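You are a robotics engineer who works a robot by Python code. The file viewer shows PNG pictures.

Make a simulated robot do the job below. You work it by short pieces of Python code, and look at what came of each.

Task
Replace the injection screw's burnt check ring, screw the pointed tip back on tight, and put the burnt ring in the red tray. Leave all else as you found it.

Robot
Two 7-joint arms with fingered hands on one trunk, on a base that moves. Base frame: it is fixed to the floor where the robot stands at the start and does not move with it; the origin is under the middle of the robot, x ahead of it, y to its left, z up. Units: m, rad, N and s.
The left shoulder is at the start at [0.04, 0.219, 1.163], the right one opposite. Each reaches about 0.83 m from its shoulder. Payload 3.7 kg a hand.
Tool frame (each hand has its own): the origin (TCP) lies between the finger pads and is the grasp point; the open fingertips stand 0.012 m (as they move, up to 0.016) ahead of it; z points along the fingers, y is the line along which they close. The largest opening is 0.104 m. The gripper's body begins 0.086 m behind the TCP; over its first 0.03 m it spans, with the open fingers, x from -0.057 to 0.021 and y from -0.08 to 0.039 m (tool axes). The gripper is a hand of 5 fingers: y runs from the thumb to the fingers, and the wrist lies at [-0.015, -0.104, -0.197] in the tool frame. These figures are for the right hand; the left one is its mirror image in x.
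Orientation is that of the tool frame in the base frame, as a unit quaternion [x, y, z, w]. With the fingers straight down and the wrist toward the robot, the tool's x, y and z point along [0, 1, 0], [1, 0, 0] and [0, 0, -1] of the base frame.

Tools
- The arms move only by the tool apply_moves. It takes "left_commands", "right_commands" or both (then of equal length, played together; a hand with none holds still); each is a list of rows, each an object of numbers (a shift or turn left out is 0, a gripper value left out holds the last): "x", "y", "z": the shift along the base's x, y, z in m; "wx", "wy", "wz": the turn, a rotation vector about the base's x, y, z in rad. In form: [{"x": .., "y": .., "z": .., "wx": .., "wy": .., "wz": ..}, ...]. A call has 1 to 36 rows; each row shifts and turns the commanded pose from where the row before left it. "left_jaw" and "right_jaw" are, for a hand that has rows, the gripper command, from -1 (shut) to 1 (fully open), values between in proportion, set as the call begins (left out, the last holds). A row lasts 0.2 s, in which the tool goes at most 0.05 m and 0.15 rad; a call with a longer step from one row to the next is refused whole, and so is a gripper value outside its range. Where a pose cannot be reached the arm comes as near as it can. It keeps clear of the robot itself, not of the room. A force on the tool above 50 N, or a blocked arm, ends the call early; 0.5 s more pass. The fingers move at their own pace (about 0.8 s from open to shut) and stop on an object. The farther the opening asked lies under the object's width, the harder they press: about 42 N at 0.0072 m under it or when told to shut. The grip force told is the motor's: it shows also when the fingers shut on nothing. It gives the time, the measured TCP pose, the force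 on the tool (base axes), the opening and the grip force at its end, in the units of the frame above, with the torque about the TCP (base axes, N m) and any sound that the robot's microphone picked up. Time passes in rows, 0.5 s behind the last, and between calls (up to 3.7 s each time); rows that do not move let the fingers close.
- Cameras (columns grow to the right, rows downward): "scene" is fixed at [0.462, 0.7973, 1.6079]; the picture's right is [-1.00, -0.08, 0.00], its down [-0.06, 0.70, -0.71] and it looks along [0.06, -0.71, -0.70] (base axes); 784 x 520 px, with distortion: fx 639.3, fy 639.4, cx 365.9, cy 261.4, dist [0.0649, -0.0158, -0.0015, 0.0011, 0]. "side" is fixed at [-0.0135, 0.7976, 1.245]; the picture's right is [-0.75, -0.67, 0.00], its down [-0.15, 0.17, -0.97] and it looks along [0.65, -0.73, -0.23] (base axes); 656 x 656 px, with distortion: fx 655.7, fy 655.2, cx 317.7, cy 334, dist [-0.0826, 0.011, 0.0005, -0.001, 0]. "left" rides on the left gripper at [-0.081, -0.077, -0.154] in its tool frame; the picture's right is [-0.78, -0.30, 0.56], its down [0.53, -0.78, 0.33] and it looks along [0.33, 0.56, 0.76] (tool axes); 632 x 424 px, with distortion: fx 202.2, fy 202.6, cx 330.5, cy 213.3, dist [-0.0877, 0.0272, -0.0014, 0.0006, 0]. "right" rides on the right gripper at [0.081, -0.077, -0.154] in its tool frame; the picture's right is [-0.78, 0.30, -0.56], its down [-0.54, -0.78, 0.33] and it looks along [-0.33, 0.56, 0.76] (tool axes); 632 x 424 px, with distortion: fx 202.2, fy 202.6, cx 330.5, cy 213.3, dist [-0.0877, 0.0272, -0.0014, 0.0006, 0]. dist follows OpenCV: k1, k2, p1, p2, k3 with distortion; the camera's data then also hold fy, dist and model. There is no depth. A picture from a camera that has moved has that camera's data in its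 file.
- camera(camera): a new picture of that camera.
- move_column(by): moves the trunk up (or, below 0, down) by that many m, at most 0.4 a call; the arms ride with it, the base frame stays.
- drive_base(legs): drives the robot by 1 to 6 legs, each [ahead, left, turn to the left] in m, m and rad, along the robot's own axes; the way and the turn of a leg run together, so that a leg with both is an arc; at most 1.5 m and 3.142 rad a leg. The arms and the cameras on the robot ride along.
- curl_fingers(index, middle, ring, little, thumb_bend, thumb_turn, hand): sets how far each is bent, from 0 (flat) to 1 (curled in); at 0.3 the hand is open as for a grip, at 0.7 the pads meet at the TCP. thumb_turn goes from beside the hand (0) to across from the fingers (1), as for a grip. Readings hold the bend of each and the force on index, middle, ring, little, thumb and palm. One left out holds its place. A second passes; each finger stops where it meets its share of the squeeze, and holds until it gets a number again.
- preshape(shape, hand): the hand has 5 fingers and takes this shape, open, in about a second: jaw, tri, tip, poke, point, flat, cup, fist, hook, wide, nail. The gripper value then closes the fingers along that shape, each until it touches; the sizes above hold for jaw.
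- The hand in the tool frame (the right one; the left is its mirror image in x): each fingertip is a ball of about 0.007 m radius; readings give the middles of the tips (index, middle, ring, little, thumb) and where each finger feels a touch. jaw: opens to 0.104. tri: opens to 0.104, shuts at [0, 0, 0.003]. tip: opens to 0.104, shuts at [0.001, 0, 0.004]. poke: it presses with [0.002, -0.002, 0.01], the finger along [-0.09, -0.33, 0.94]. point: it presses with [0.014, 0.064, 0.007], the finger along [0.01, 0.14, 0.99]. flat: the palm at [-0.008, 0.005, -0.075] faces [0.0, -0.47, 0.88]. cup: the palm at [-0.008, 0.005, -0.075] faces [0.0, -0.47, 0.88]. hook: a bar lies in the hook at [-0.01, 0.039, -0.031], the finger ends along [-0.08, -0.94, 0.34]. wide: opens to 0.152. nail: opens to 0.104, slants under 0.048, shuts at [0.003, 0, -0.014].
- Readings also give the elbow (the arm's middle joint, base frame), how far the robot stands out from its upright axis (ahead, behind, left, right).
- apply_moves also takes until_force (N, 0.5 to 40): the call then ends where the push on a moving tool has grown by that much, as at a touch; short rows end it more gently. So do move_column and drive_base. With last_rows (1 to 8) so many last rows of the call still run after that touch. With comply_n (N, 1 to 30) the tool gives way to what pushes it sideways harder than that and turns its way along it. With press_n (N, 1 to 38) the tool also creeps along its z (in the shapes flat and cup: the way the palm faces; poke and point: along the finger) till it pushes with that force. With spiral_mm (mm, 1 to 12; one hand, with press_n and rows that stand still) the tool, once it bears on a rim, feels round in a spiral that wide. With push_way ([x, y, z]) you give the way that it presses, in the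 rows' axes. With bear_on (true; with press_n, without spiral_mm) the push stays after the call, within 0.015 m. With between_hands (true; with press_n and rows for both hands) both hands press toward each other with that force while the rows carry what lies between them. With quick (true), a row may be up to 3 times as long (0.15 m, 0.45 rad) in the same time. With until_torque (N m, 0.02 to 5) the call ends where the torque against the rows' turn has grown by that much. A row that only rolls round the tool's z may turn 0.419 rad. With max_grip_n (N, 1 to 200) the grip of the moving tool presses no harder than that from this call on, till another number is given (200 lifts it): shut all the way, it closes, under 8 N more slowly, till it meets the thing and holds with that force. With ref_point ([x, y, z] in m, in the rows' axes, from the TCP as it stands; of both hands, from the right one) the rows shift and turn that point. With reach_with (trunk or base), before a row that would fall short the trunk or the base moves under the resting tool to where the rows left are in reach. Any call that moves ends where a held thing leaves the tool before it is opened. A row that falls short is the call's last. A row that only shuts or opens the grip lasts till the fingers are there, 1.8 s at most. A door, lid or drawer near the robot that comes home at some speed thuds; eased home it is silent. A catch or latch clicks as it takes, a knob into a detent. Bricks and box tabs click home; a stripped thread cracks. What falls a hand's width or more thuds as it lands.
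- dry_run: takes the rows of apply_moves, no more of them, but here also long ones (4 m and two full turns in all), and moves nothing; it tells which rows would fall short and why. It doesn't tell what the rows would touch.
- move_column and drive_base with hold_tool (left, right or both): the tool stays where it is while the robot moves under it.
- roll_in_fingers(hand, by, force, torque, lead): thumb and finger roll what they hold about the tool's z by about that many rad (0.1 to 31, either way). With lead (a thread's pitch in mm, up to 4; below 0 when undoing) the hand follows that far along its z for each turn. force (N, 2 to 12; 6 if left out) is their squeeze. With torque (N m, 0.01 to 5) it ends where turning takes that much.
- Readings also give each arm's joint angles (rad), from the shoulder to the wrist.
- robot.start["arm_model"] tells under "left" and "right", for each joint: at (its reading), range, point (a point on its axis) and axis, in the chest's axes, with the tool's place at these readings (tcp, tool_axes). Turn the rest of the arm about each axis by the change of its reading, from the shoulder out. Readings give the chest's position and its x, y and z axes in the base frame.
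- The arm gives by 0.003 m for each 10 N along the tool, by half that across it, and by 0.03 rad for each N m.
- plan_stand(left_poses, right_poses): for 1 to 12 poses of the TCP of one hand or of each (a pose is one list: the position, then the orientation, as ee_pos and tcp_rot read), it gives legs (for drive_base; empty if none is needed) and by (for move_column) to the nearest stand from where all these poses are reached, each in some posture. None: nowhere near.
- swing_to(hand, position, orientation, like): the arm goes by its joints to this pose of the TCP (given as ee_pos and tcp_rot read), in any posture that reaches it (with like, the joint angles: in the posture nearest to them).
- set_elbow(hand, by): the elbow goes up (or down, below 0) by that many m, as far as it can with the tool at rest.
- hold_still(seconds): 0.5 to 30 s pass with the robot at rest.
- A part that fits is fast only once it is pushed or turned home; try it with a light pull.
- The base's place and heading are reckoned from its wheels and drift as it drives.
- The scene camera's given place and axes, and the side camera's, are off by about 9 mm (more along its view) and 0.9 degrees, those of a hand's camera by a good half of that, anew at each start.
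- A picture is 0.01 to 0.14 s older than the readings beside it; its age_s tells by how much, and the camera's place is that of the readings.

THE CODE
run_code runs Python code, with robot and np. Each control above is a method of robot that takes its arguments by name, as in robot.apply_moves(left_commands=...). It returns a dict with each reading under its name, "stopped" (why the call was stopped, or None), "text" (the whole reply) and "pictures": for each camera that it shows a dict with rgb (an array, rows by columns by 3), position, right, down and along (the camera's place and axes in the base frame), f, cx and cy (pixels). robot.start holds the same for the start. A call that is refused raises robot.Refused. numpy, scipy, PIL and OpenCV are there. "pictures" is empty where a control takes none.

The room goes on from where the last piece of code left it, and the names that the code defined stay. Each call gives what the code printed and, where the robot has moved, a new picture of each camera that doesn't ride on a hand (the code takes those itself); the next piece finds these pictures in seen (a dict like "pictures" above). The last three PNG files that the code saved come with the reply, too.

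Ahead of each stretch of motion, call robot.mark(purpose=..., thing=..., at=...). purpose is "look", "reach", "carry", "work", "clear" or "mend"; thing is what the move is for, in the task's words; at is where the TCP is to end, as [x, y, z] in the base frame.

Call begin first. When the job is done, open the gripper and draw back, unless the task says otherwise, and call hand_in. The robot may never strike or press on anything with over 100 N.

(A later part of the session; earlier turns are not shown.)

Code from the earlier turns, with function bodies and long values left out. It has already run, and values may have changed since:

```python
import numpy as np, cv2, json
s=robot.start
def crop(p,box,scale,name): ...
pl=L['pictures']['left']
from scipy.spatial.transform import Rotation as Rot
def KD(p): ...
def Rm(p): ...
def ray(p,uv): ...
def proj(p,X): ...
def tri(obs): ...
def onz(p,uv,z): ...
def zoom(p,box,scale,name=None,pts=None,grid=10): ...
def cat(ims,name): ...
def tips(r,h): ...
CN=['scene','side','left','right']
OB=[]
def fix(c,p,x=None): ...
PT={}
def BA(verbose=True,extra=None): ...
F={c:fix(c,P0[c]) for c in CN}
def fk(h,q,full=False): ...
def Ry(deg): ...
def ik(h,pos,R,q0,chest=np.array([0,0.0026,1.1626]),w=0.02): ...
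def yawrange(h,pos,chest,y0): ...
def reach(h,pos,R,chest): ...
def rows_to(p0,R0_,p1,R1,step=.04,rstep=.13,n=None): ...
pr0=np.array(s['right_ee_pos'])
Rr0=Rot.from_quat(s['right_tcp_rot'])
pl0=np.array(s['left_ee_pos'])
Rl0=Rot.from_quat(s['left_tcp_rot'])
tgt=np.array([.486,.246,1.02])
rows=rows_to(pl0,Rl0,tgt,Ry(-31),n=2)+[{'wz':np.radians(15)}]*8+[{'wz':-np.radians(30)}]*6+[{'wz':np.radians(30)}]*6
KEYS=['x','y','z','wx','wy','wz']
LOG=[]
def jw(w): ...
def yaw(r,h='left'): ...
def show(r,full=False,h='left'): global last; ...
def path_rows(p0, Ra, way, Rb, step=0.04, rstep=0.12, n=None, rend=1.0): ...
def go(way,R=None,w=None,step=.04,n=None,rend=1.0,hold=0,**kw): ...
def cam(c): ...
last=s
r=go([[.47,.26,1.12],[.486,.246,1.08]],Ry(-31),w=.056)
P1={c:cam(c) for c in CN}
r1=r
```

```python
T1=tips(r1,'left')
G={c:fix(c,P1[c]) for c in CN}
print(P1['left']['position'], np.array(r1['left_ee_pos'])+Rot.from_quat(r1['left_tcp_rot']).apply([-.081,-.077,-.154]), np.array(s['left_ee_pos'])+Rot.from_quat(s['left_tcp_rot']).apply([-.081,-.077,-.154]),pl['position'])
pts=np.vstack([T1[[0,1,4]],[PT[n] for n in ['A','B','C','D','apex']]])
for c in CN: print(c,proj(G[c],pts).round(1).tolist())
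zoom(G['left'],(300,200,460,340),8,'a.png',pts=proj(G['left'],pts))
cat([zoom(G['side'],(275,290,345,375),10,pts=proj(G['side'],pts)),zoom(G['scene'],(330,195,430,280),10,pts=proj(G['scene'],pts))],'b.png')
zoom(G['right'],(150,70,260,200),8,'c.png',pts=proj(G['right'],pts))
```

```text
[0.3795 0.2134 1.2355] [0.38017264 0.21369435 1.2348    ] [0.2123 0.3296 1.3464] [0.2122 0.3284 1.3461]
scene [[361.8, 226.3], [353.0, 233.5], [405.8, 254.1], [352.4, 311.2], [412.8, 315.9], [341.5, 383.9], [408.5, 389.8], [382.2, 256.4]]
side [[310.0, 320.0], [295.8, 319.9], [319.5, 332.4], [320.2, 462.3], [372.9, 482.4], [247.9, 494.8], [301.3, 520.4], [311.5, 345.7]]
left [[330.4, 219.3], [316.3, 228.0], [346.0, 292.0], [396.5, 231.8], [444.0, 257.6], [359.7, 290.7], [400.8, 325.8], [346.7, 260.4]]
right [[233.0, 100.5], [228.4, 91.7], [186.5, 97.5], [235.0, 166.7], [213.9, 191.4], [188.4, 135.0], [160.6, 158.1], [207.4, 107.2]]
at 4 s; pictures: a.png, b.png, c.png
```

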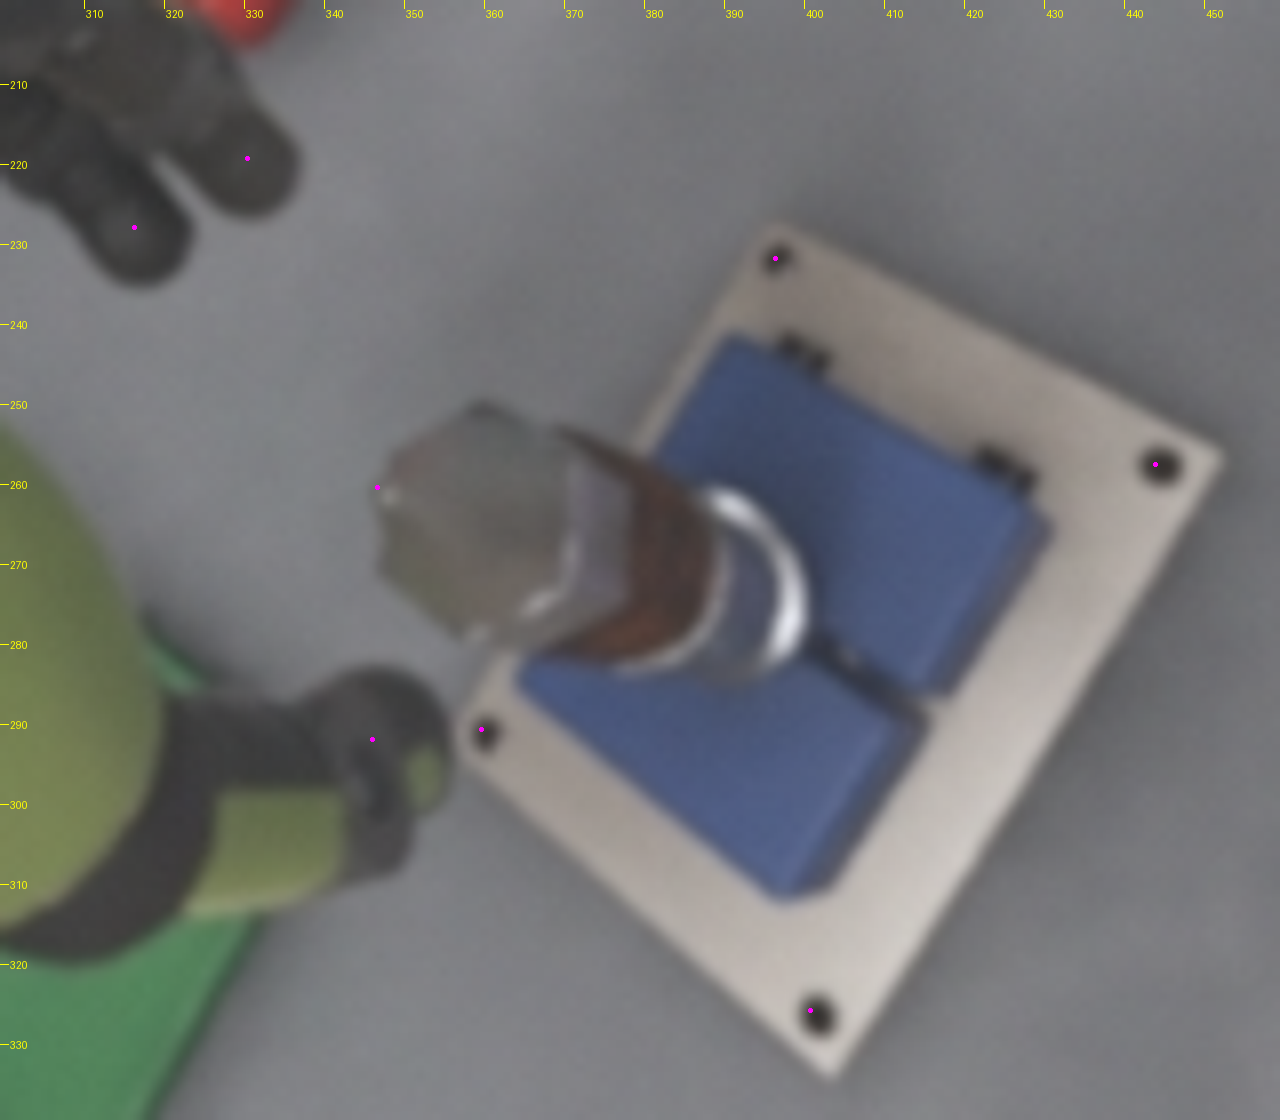

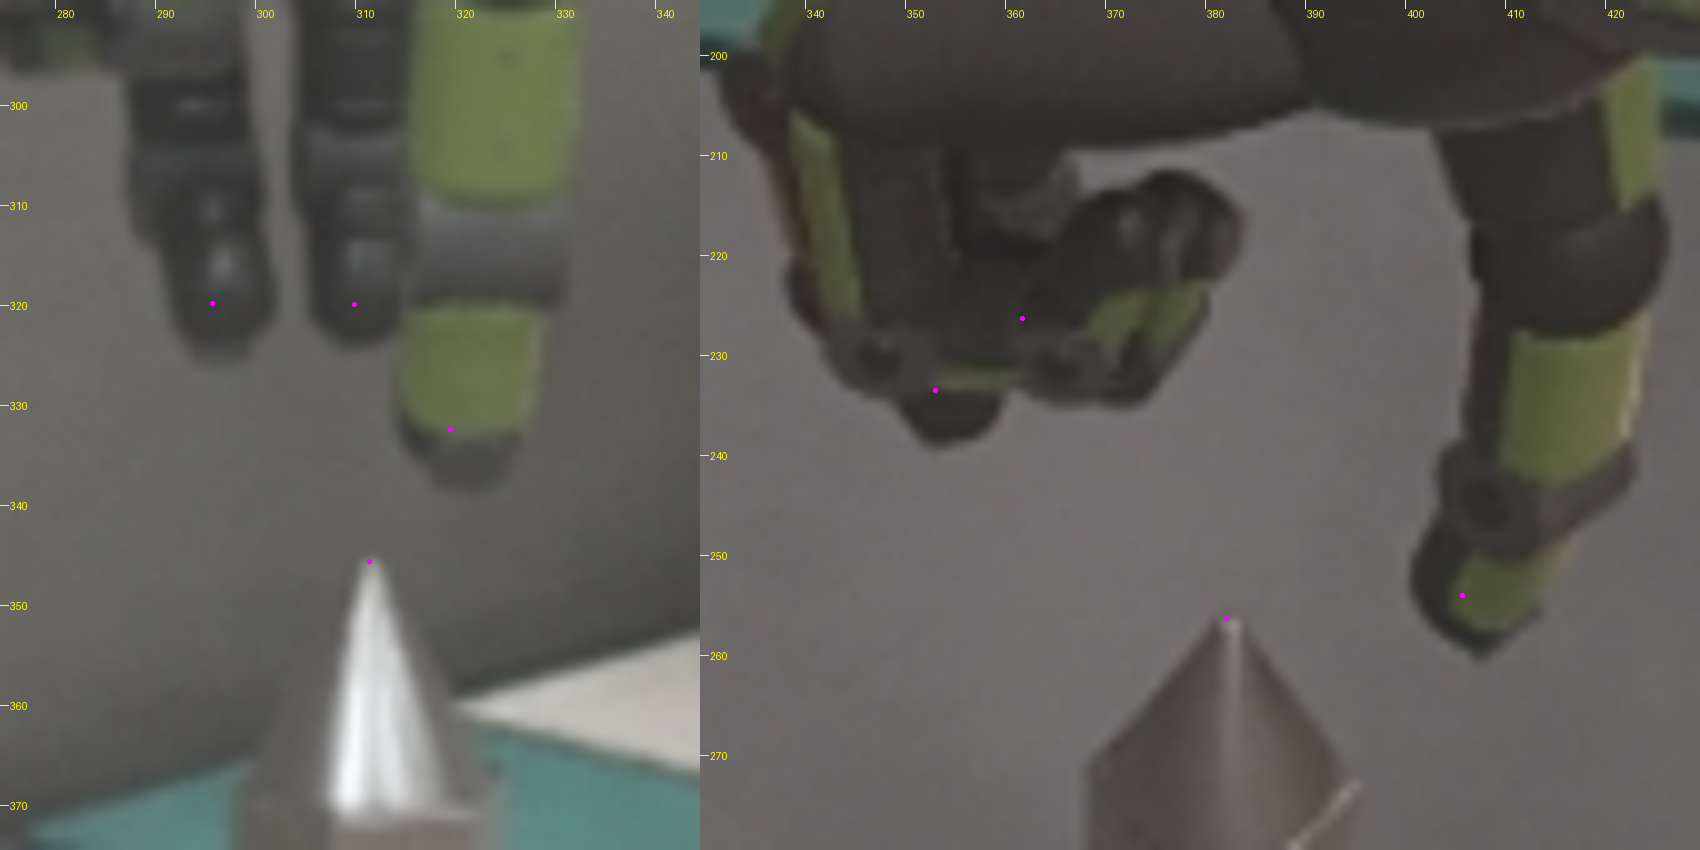

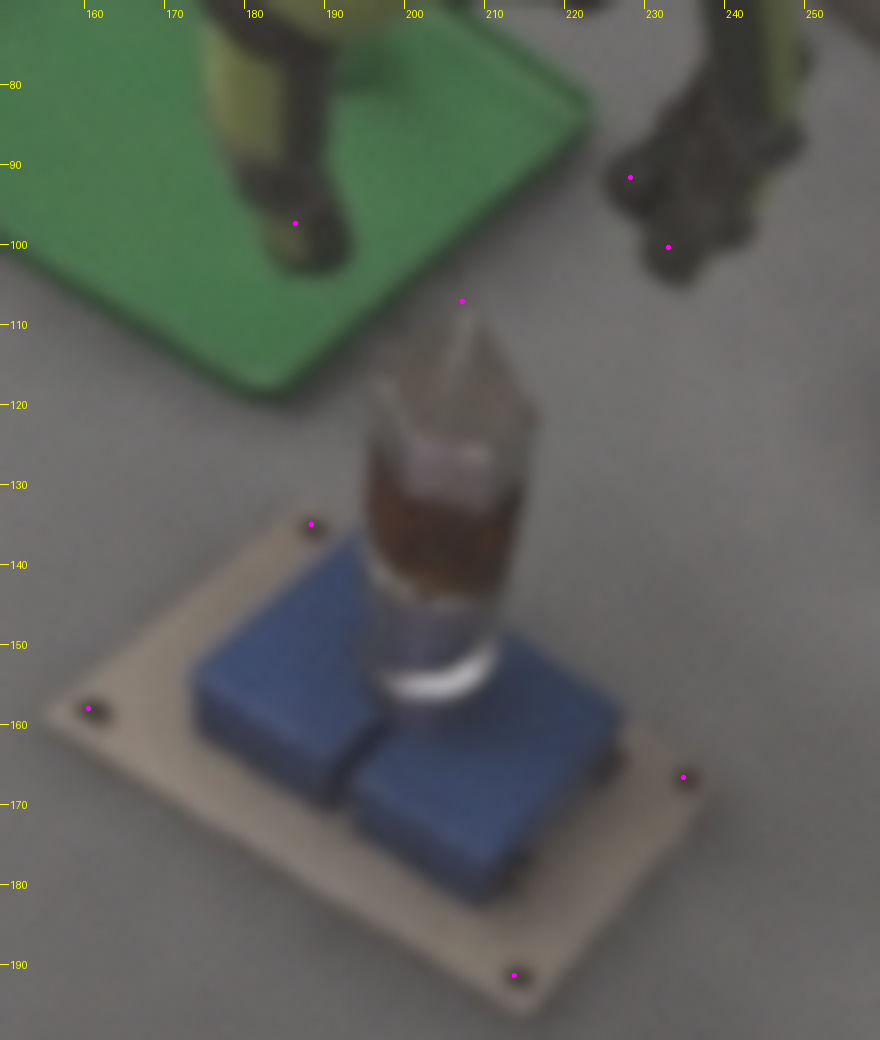

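```python
for n,uv,sg in [('A',(396.8,231.7),.4),('B',(444.5,257.8),.4),('C',(360.2,291.2),.4),('D',(401.7,326.4),.4),('apex',(347.6,261.0),.7)]:
    OB.append(('left',P1['left'],n,np.array(uv),sg))
for c,i,uv,sg in [('left',0,(330.5,220.5),.7),('left',1,(317,229),.7),('left',4,(347,291.5),1.2),('side',0,(310.3,319.3),.7),('side',1,(296.6,319.6),.7),('scene',1,(354.2,233.3),1),('scene',4,(406.5,253),1),('right',4,(188.5,99),1),('right',0,(234,101),1),('right',1,(229,92.5),1)]:
    OB.append((c,P1[c],T1[i].copy(),np.array(uv),sg))
BA()
AX=(PT['apex'][:2]+np.mean([PT[n] for n in 'ABCD'],0)[:2])/2; print(AX)
robot.mark(purpose='reach',thing='pointed tip',at=[AX[0],AX[1],1.02])
r=go([[AX[0],AX[1],1.02]],Ry(-31),step=.02,hold=1)
print(r['left_fingertips'],r['left_joint angles'],r['chest position'])
P2={c:cam(c) for c in CN}; G={c:fix(c,P2[c]) for c in CN}
pts=np.vstack([tips(r,'left')[[0,1,4]],[PT['apex']]])
zoom(G['left'],(280,180,420,320),7,'a.png',pts=proj(G['left'],pts))
cat([zoom(G['side'],(270,320,350,420),9,pts=proj(G['side'],pts)),zoom(G['scene'],(330,225,430,325),9,pts=proj(G['scene'],pts))],'b.png')
```

```text
A [0.531  0.1803 0.8684] [0.0009 0.0008 0.001 ]
B [0.4397 0.1819 0.8684] [0.0007 0.0007 0.0009]
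C [0.5333 0.3115 0.8684] [0.0009 0.0007 0.0009]
D [0.4417 0.3129 0.8684] [0.0008 0.0007 0.0009]
apex [0.4862 0.2465 1.0532] [0.0007 0.0006 0.0008]
ring [0.699  0.4276 0.8909] [0.0016 0.0011 0.0014]
scene [-0.0036  0.0088 -0.0051  0.0086 -0.0063  0.0043]
side [ 0.0043  0.0016 -0.0061 -0.0001  0.0031  0.0002]
left [-0.0023 -0.0019  0.003  -0.0011  0.0017 -0.0091]
right [ 0.0015 -0.0003  0.0021  0.0064 -0.0063 -0.0028]
[('right', 'k', (np.float64(0.3), np.float64(-11.1)))]
[0.48629866 0.24656896]
t 5.5 stop None pos [0.486, 0.2479, 1.021] yaw -30.8 z [-0.003  0.001] F [-0.4, -0.4, 0.7] T [0.02, 0.0, -0.01] w 0.0549 g 0.1 ff [0.0, 0.0, 0.1, 0.0, 0.0, 0.1]
    {"left joints allow a turn about the tool's z of": [1.92, -0.175]}
[[-0.0085, 0.0351, 0.0045], [0.0095, 0.0353, 0.0033], [0.0248, -0.0064, -0.0538], [0.0364, -0.0078, -0.0621], [0.0016, -0.0361, 0.0037]] [-0.606, 2.244, 0.485, 1.939, 1.909, -0.548, 0.176] [0.0008, 0.0024, 1.1615]
at 5 s; pictures: scene, side, a.png, b.png
```

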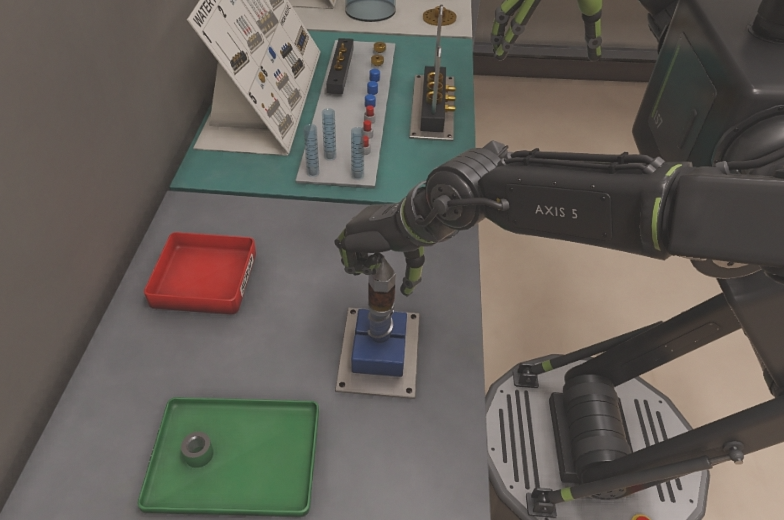

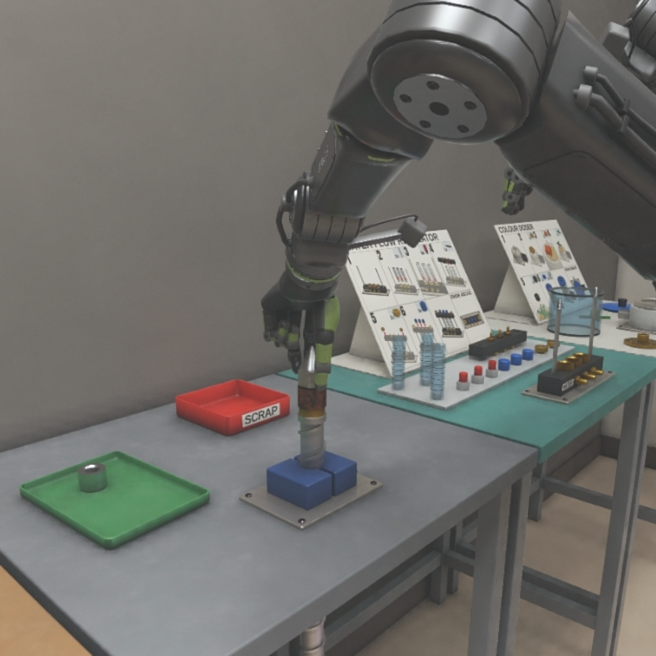

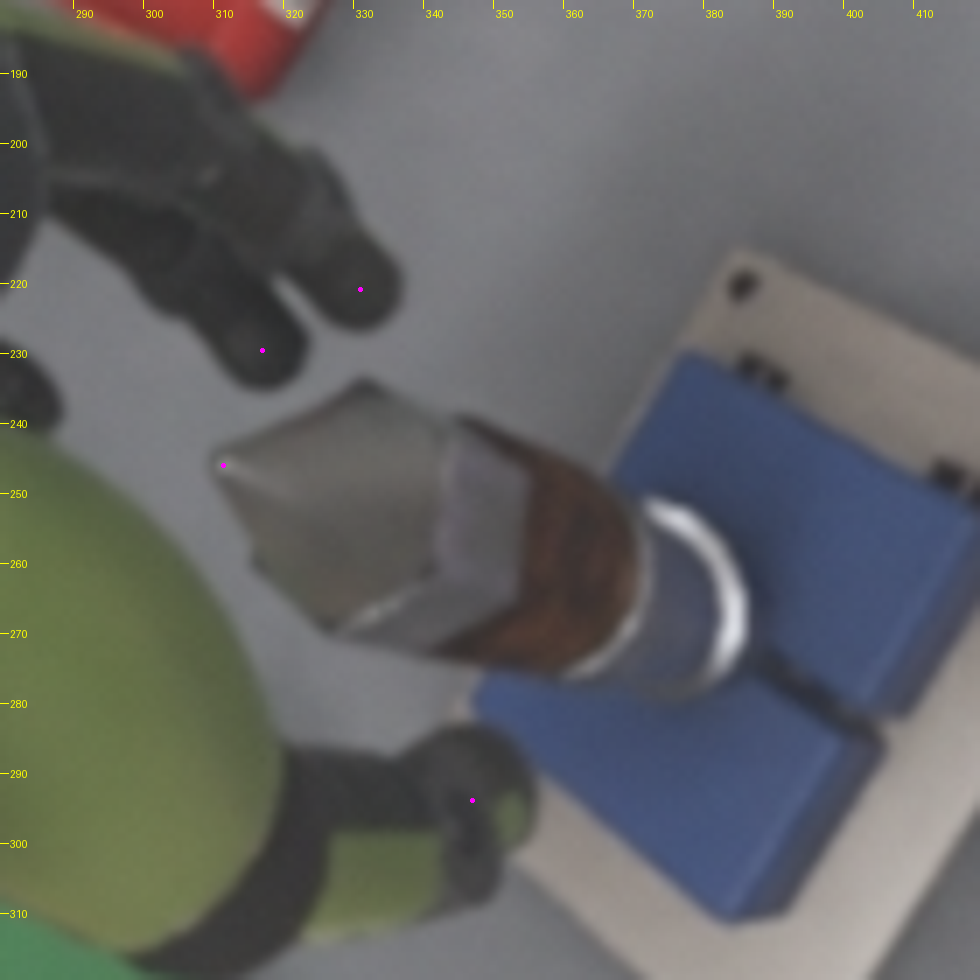

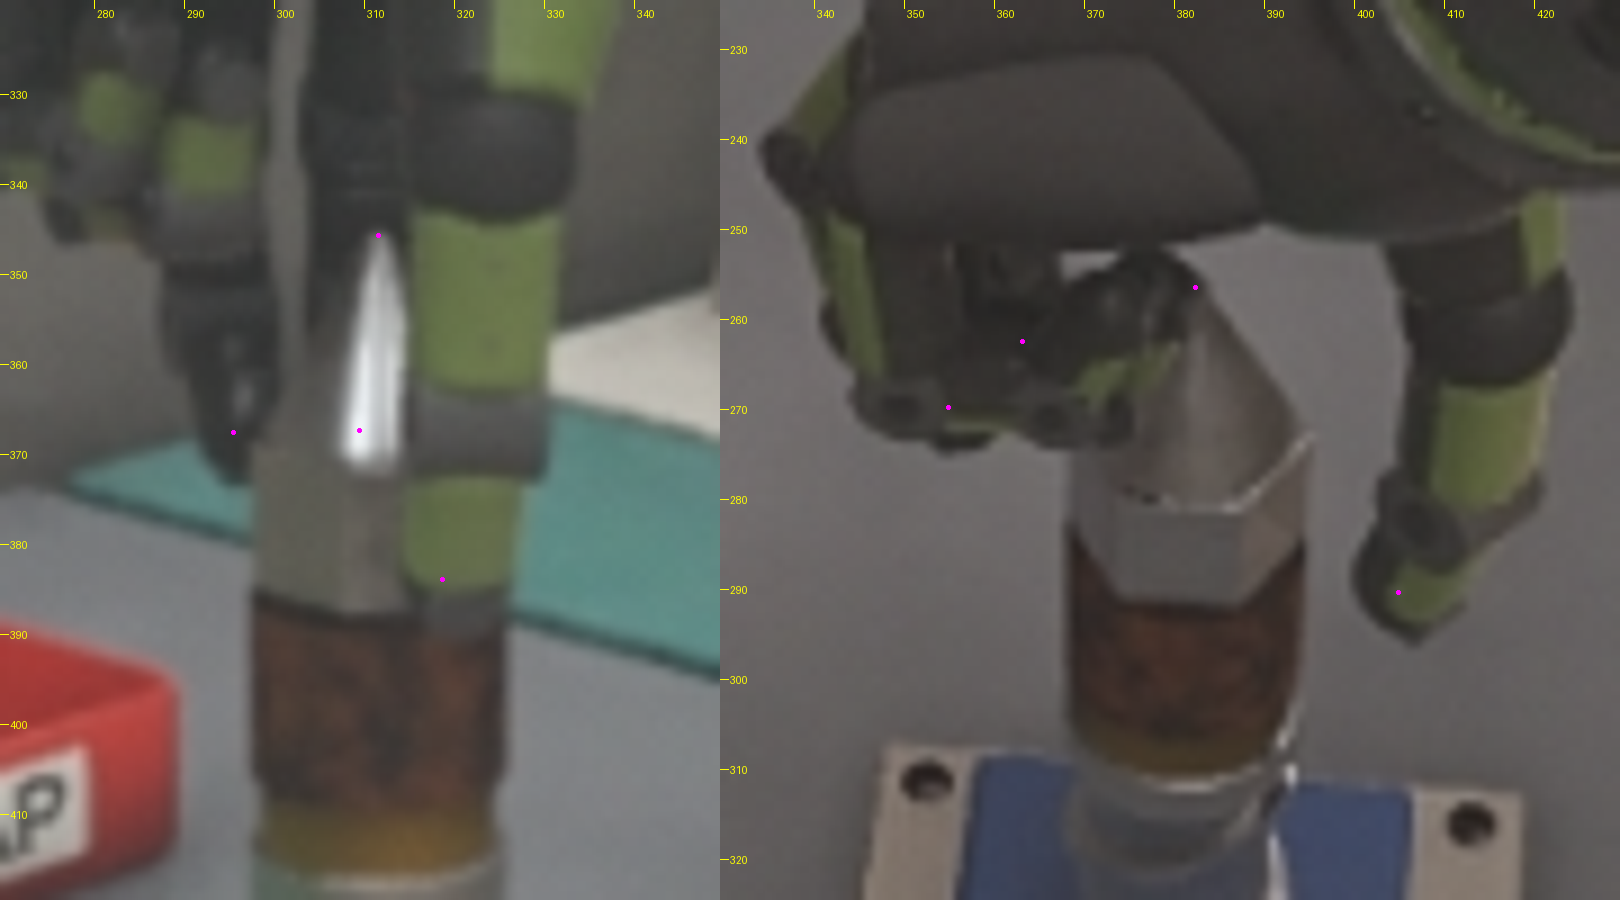

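```python
for sg,n in((1,16),(-1,16)):
    print(sg,robot.dry_run(left_commands=[{'wz':sg*np.radians(7.5)}]*n)['text'][:500])
print(last['text'])
```

```text
1 every row is in reach
left fingertips at the last pose, as now bent (base frame): [[0.494, 0.283, 1.017], [0.476, 0.283, 1.018], [0.459, 0.241, 1.076], [0.448, 0.241, 1.083], [0.482, 0.213, 1.018]]
-1 left hand would fall short: row 16 (row 16: joint 1, 2 at its end (1 is at the shoulder); short by 0.001 m and 0.122 rad; another posture of the arm reaches the last pose; with reach_with the robot looks for a place from which the rows are in reach)
left fingertips at the last pose, as now bent (base frame): [[0.449, 0.239, 1.017], [0.458, 0.223, 1.018], [0.502, 0.229, 1.076], [0.508, 0.22, 1.083], [0.515, 0.264, 1.018]]
clock: 5.5
left_ee_pos: [0.486, 0.2479, 1.021]
left_tcp_rot: [0.87, 0.494, -0.001, -0.001]
left_wrist_force: [-0.4, -0.4, 0.7]
left_torque: [0.02, 0.0, -0.01]
left_grip_width: 0.0549
left_grasp_force: 0.1
left_shape: tri
left_bend: [0.48, 0.49, 0.95, 0.96, 0.5, 1.0]
left_finger forces: [0.0, 0.0, 0.1, 0.0, 0.0, 0.1]
left_fingertips: [[-0.0085, 0.0351, 0.0045], [0.0095, 0.0353, 0.0033], [0.0248, -0.0064, -0.0538], [0.0364, -0.0078, -0.0621], [0.0016, -0.0361, 0.0037]]
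left_joint angles: [-0.606, 2.244, 0.485, 1.939, 1.909, -0.548, 0.176]
left_elbow: [0.1685, 0.4618, 1.3207]
right_ee_pos: [0.2953, 0.0177, 1.2137]
right_tcp_rot: [0.709, 0.706, 0.0, -0.001]
right_wrist_force: [0.4, -0.1, -1.4]
right_torque: [-0.02, 0.0, -0.01]
right_grip_width: 0.1037
right_grasp_force: 0.1
right_shape: jaw
right_bend: [0.3, 0.3, 0.3, 0.3, 0.3, 0.97]
right_finger forces: [0.1, 0.0, 0.0, 0.0, 0.0, 0.0]
right_fingertips: [[0.0059, 0.0577, 0.003], [-0.01, 0.059, 0.0033], [-0.0273, 0.0583, -0.0002], [-0.0432, 0.0571, -0.0198], [0.0001, -0.0588, 0.0016]]
right_joint angles: [2.318, 0.253, -1.292, 1.997, -1.351, 1.805, -1.356]
right_elbow: [0.2643, -0.2816, 1.3788]
left joints allow a turn about the tool's z of: [1.92, -0.175]
trunk travel left (down, up): [-0.4, 0.071]
robot x, y, heading: [-0.0002, 0.0002, 0.003]
stands out: [0.554, 0.344, 0.543, 0.342]
chest position: [0.0008, 0.0024, 1.1615]
chest axes: [[1.0, 0.0, -0.0015], [0.0, 1.0, -0.0014], [0.0015, 0.0014, 1.0]]
at 5 s; pictures: scene, side
```

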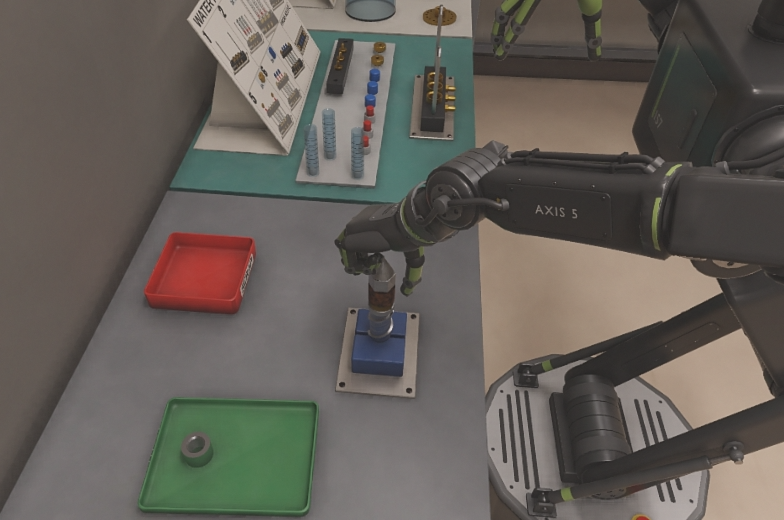

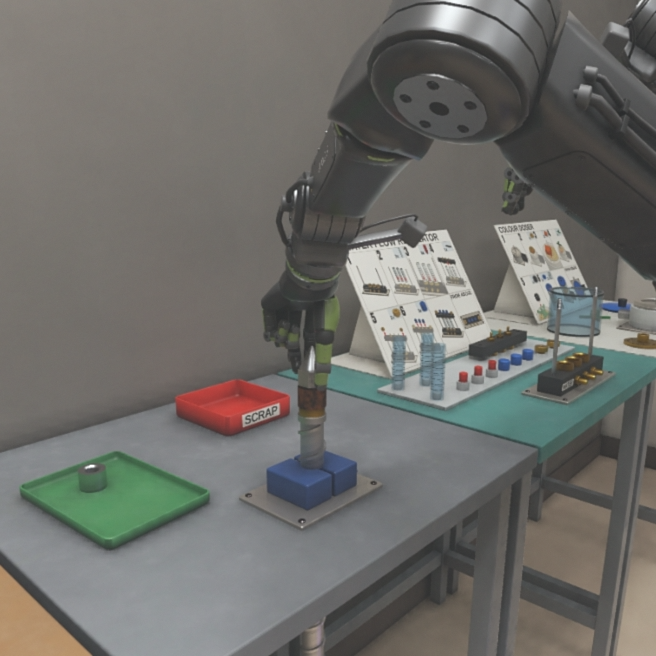

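```python
robot.mark(purpose='reach',thing='pointed tip',at=[.4855,.2467,1.0205])
r=show(robot.apply_moves(left_commands=[{'x':-.0005,'y':-.0012,'z':-.0005},{},{},{}],left_jaw=-1))
print(r['text'][:900])
print(tips(r,'left')[[0,1,4]].round(4))
P2={c:cam(c) for c in CN}; G={c:fix(c,P2[c]) for c in CN}
pts=np.vstack([tips(r,'left')[[0,1,4]],[PT['apex']]])
cat([zoom(G['left'],(290,200,400,310),7),zoom(G['side'],(270,320,350,420),8)],'a.png')
```

```text
t 6.7 stop None pos [0.4858, 0.2457, 1.0209] yaw -30.8 z [0. 0.] F [1.6, -0.2, -0.1] T [-0.03, -0.01, 0.03] w 0.032 g 0.1 ff [0.6, 0.9, 0.0, 0.1, 0.0, 0.1]
    {'left_mean force': [0.67, -0.26, -0.25], 'left_touch': [[-0.0082, 0.0153, 0.0041], [0.0077, 0.0162, 0.0035], None, None, None], 'right_mean force': [0.07, 0.4, 0.0], "left joints allow a turn about the tool's z of": [1.92, -0.175]}
clock: 6.7
left_ee_pos: [0.4858, 0.2457, 1.0209]
left_tcp_rot: [0.87, 0.494, 0.0, 0.0]
left_wrist_force: [1.6, -0.2, -0.1]
left_mean force: [0.67, -0.26, -0.25]
left_torque: [-0.03, -0.01, 0.03]
left_grip_width: 0.032
left_grasp_force: 0.1
left_shape: tri
left_bend: [0.58, 0.59, 0.95, 0.96, 0.57, 1.0]
left_finger forces: [0.6, 0.9, 0.0, 0.1, 0.0, 0.1]
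left_fingertips: [[-0.0088, 0.0217, 0.0039], [0.0084, 0.0219, 0.004], [0.0248, -0.0064, -0.0538], [0.0364, -0.0078, -0.0621], [0.0, -0.0229, 0.003]]
left_touch: [[-0.0082, 0.0153, 0.0041], [0.0077, 0.0162, 0.0035], -, -, -]
left_joint angles: [-0.606, 2.248, 0.483, 1.943, 1.902, -0.543, 0.187]
left_elbow: [0.1712, 0.4617, 1.3209]
right_ee_pos: [0.2958, 0.0174, 1.2136]
right_tcp_rot: [0.709, 0.706, 0.0, -0.001]
right_wrist_force: [0.0, 0.5, -0.2]
right_mean force: [0.07, 0.4, 0.0]
right_torque: [-0.01, -0.01, -0.01]
right_grip_width: 0.1037

[[0.4999 0.227  1.017 ]
 [0.5089 0.2417 1.0169]
 [0.4661 0.2574 1.0179]]
at 7 s; pictures: scene, side, a.png
```

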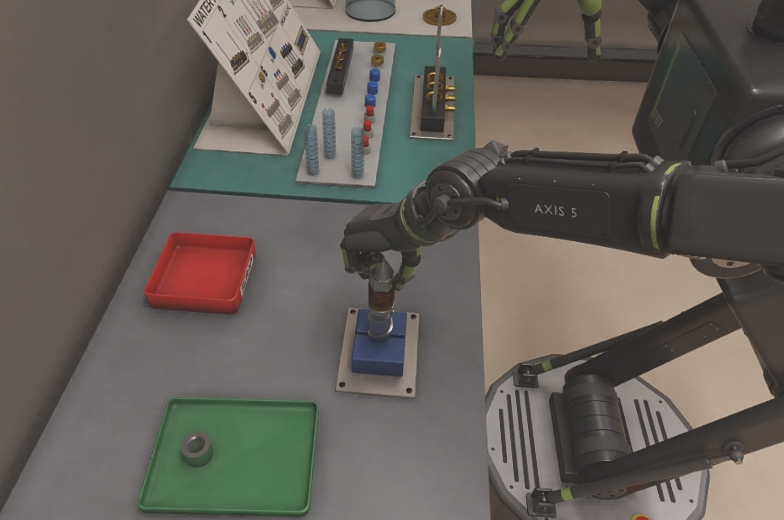

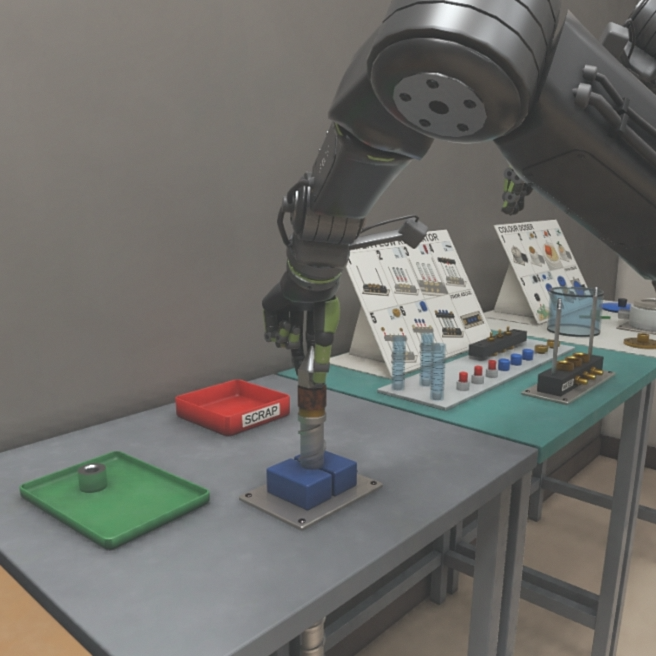

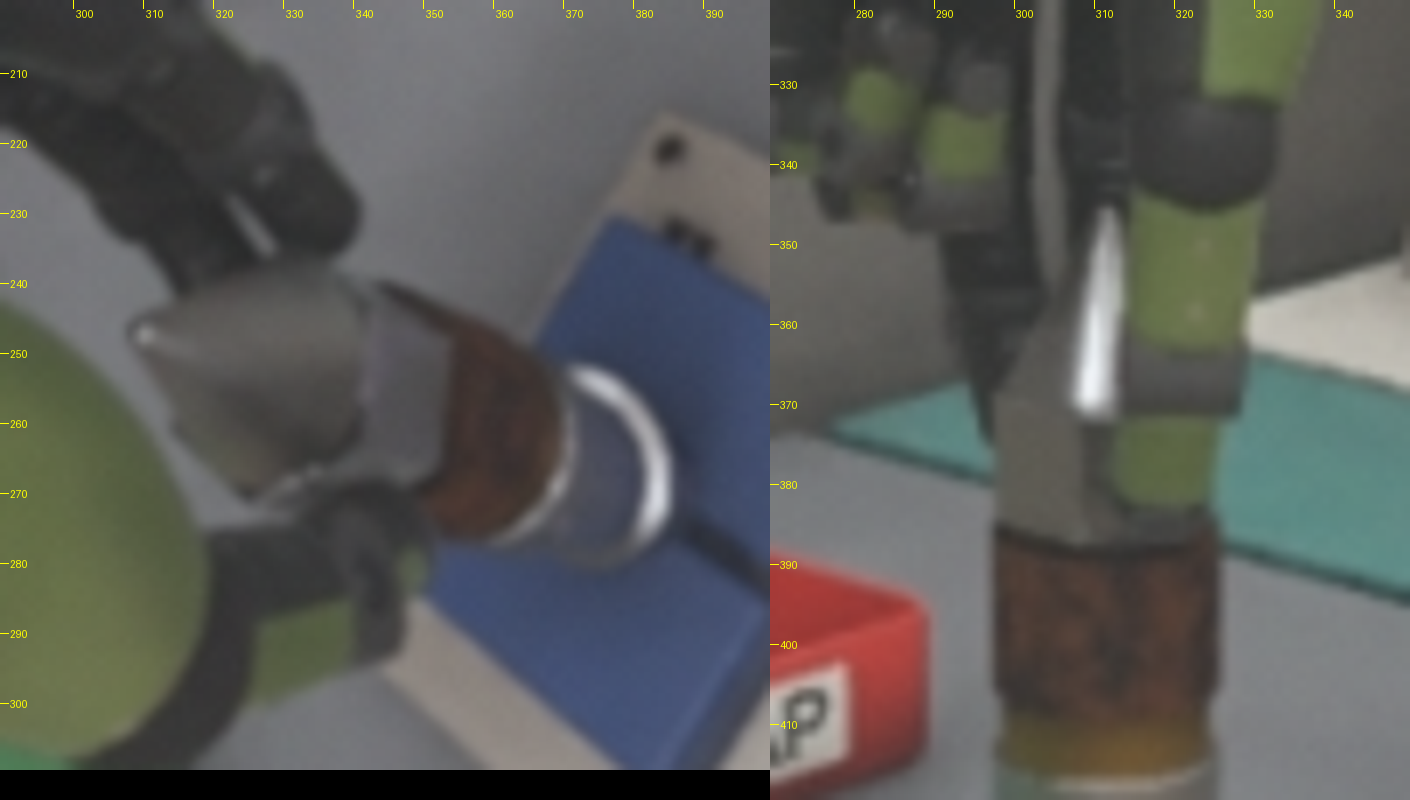

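```python
robot.mark(purpose='work',thing='pointed tip',at=[.4858,.2457,1.021])
r=show(robot.apply_moves(left_commands=[{'wz':np.radians(a)} for a in (2,3,3,4,4,4)],until_torque=0.9))
print(r['text'][:900])
def look(name='a.png'):
    global PP,G
    PP={c:cam(c) for c in CN}; G={c:fix(c,PP[c]) for c in CN}
    cat([zoom(G['left'],(290,200,400,310),6),zoom(G['side'],(270,315,350,425),6),zoom(G['scene'],(340,225,425,335),6)],name)
look()
```

```text
t 8.5 stop None pos [0.4839, 0.2509, 1.0193] yaw -10.6 z [0.005 0.004] F [0.5, 6.4, 0.2] T [0.01, -0.15, 0.21] w 0.0183 g 41.8 ff [19.3, 15.7, 0.0, 0.0, 36.3, 0.1]
    {'left_touch': [[-0.0113, 0.0174, 0.0038], [0.0062, 0.0141, 0.006], None, None, [-0.0001, -0.0111, 0.0019]], "left joints allow a turn about the tool's z of": [2.269, -1.745]}
clock: 8.5
left_ee_pos: [0.4839, 0.2509, 1.0193]
left_tcp_rot: [0.769, 0.639, 0.003, 0.0]
left_wrist_force: [0.5, 6.4, 0.2]
left_torque: [0.01, -0.15, 0.21]
left_grip_width: 0.0183
left_grasp_force: 41.8
left_shape: tri
left_bend: [0.59, 0.64, 1.0, 1.0, 0.62, 1.0]
left_finger forces: [19.3, 15.7, 0.0, 0.0, 36.3, 0.1]
left_fingertips: [[-0.0128, 0.0201, 0.0037], [0.011, 0.0178, 0.0023], [0.0252, -0.0056, -0.0654], [0.0366, -0.0049, -0.0706], [0.002, -0.0152, 0.0026]]
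left_touch: [[-0.0113, 0.0174, 0.0038], [0.0062, 0.0141, 0.006], -, -, [-0.0001, -0.0111, 0.0019]]
left_joint angles: [-0.518, 2.379, 0.374, 2.049, 1.494, -0.543, 0.962]
left_elbow: [0.1712, 0.4318, 1.3565]
right_ee_pos: [0.2948, 0.0203, 1.2131]
right_tcp_rot: [0.709, 0.706, 0.0, -0.001]
right_wrist_force: [0.0, -0.1, -0.4]
right_torque: [-0.03, 0.01, 0.05]
right_grip_width: 0.1037
right_grasp_force: 0.0
right_shape: jaw
righ
at 8 s; pictures: scene, side, a.png
```

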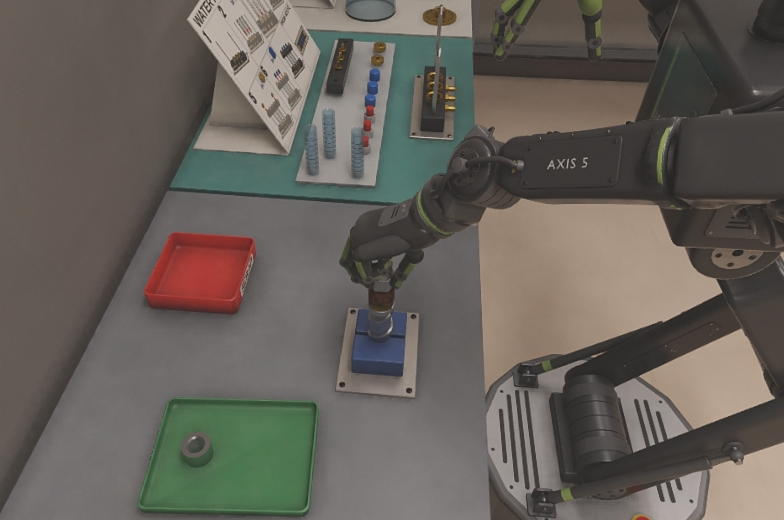

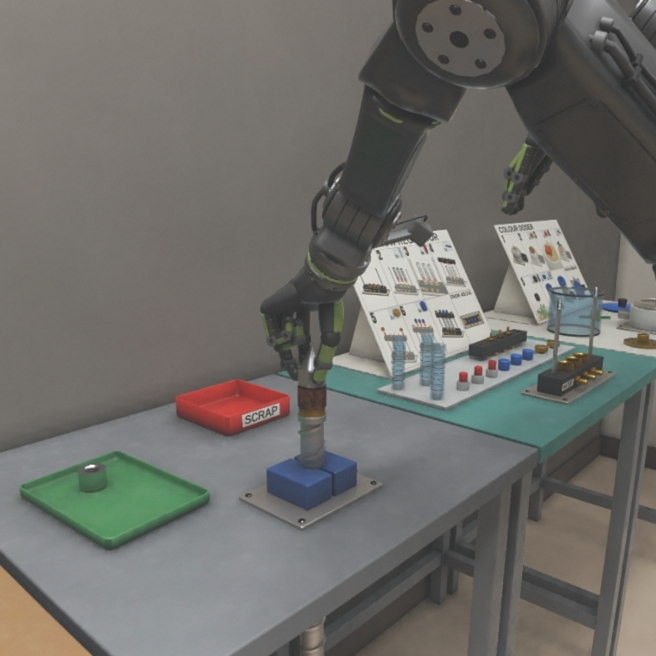

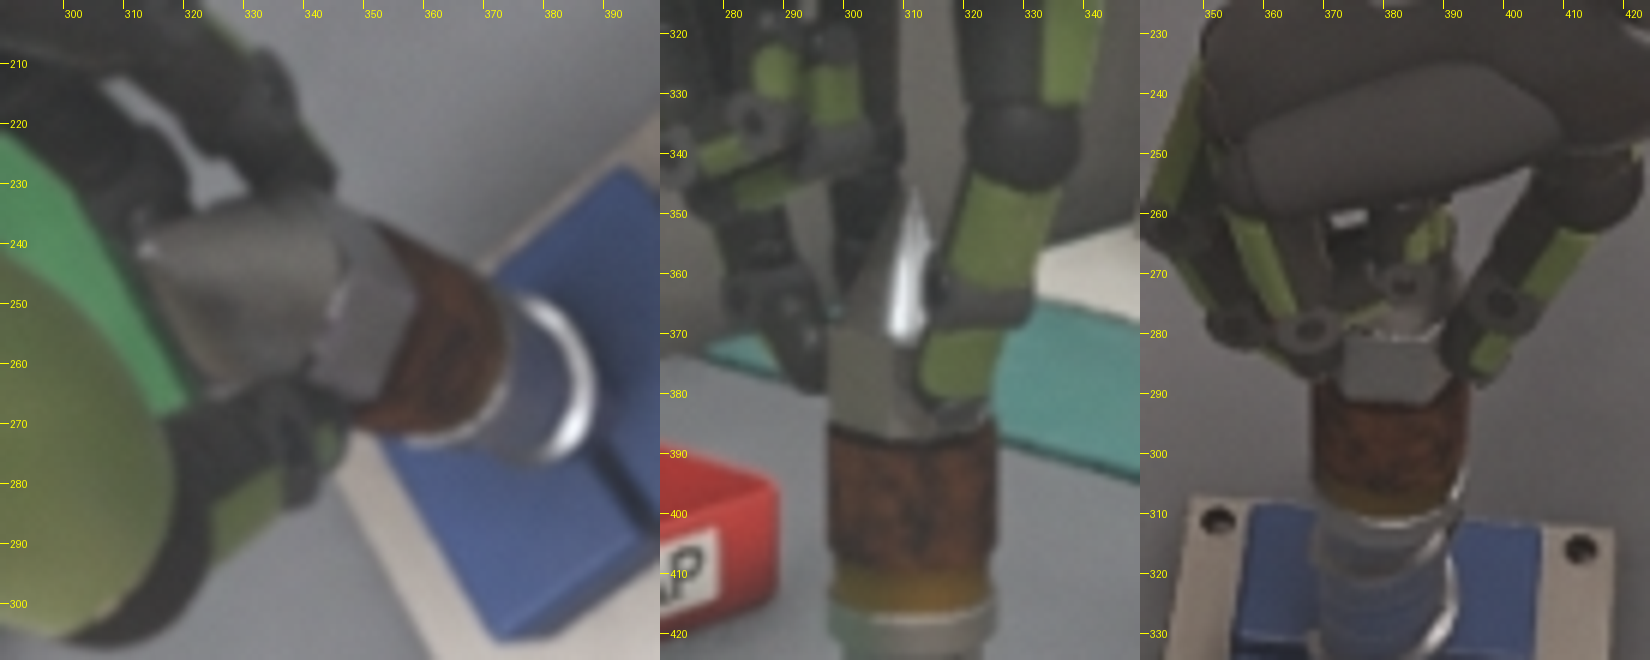

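```python
# tool pose from the hand camera's stated pose
_R=Rot.from_quat(s['left_tcp_rot']).as_matrix(); CT=_R.T@(np.array(s['pictures']['left']['position'])-np.array(s['left_ee_pos'])); CR=Rm(s['pictures']['left'])@_R
def now(p=None):
    p=p or cam('left'); R=Rm(p).T@CR; return np.array(p['position'])-R@CT,Rot.from_matrix(R)
print(CT)
p,R=now(); print(p.round(4),R.apply([0,1,0]).round(3),R.apply([0,0,1]).round(4))
p,R=now(P2['left']); print(p.round(4),R.apply([0,1,0]).round(3),R.apply([0,0,1]).round(4))
print(last['text'][900:])
def hexpts(a0,z0=1.0055,h=.02,c=None):
    c=AX if c is None else c
    return np.array([[c[0]+.0172*np.cos(np.radians(a0+30+60*i)),c[1]+.0172*np.sin(np.radians(a0+30+60*i)),z] for z in(z0,z0+h) for i in range(6)])
PP={c:cam(c) for c in CN}; G={c:fix(c,PP[c]) for c in CN}
H=np.vstack([hexpts(29),PT['apex']])
cat([zoom(G['left'],(290,200,400,310),7,pts=proj(G['left'],H)),zoom(G['scene'],(350,245,415,320),10,pts=proj(G['scene'],H))],'a.png')
```

```text
[-0.0822 -0.0771 -0.1537]
[0.483  0.2513 1.0201] [ 0.983 -0.182  0.005] [ 0.0061  0.0036 -1.    ]
[0.4859 0.246  1.0196] [ 0.858 -0.513 -0.003] [-0.0024  0.0027 -1.    ]
t_bend: [0.3, 0.3, 0.3, 0.3, 0.3, 0.97]
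right_finger forces: [0.0, 0.1, 0.0, 0.0, 0.0, 0.0]
right_fingertips: [[0.0059, 0.0577, 0.003], [-0.01, 0.059, 0.0033], [-0.0273, 0.0583, -0.0002], [-0.0432, 0.0571, -0.0198], [0.0001, -0.0588, 0.0016]]
right_joint angles: [2.32, 0.257, -1.29, 1.998, -1.349, 1.805, -1.358]
right_elbow: [0.2659, -0.2814, 1.3816]
left joints allow a turn about the tool's z of: [2.269, -1.745]
trunk travel left (down, up): [-0.4, 0.071]
robot x, y, heading: [-0.0002, 0.0003, 0.003]
stands out: [0.544, 0.344, 0.515, 0.341]
chest position: [0.0019, 0.0036, 1.1635]
chest axes: [[1.0, 0.0002, -0.0018], [-0.0003, 1.0, -0.0026], [0.0017, 0.0026, 1.0]]
at 8 s; pictures: a.png
```

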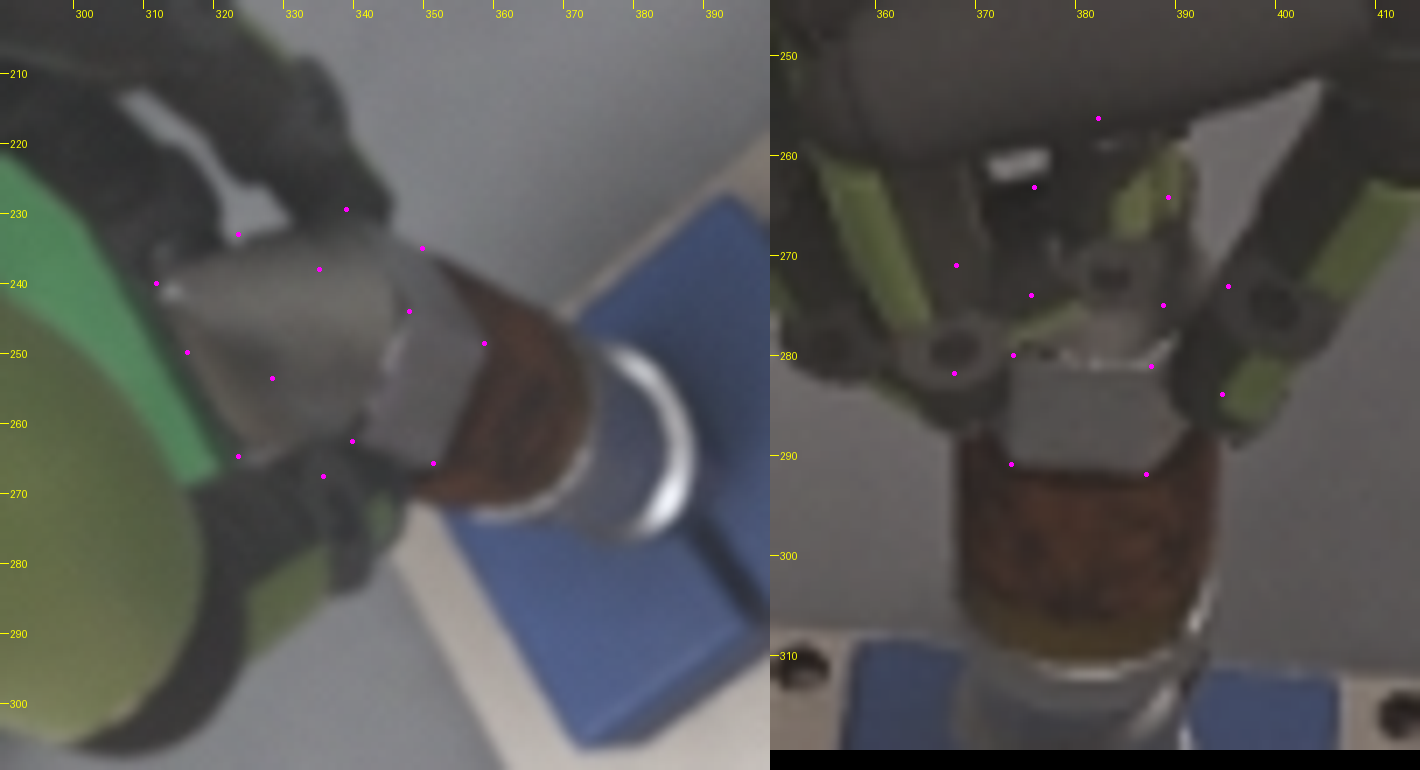

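```python
r=show(robot.apply_moves(left_commands=[{'wz':np.radians(a)} for a in (3,4,4,4,4,4,2)],until_torque=1.0))
print(r['left_fingertips'],r['left_joint angles'])
def look(name='a.png',a0=None,dz=0):
    global PP,G
    PP={c:cam(c) for c in CN}; G={c:fix(c,PP[c]) for c in CN}
    H=None if a0 is None else np.vstack([hexpts(a0),PT['apex']])+[0,0,dz]
    f=lambda c:None if H is None else proj(G[c],H)
    cat([zoom(G['left'],(290,200,400,310),6,pts=f('left')),zoom(G['side'],(270,315,350,425),6,pts=f('side')),zoom(G['scene'],(340,225,425,335),6,pts=f('scene'))],name)
look(a0=29)
```

```text
t 10.1 stop None pos [0.4852, 0.2486, 1.0211] yaw 13.2 z [0.008 0.007] F [2.8, 3.2, -0.3] T [0.02, -0.26, -0.32] w 0.0184 g 42.3 ff [36.2, 27.0, 0.0, 0.1, 39.8, 0.0]
    {'left_touch': [[-0.0082, 0.0175, 0.0022], [0.0028, 0.0155, 0.0062], None, None, [0.0054, -0.0126, 0.0012]], "left joints allow a turn about the tool's z of": [2.618, -1.222]}
[[-0.01, 0.0199, 0.0035], [0.0062, 0.0185, 0.0036], [0.0242, -0.0043, -0.0655], [0.0366, -0.0049, -0.0706], [0.0074, -0.015, 0.001]] [-0.654, 2.363, 0.609, 2.096, 1.283, -0.955, 1.524]
at 10 s; pictures: scene, side, a.png
```

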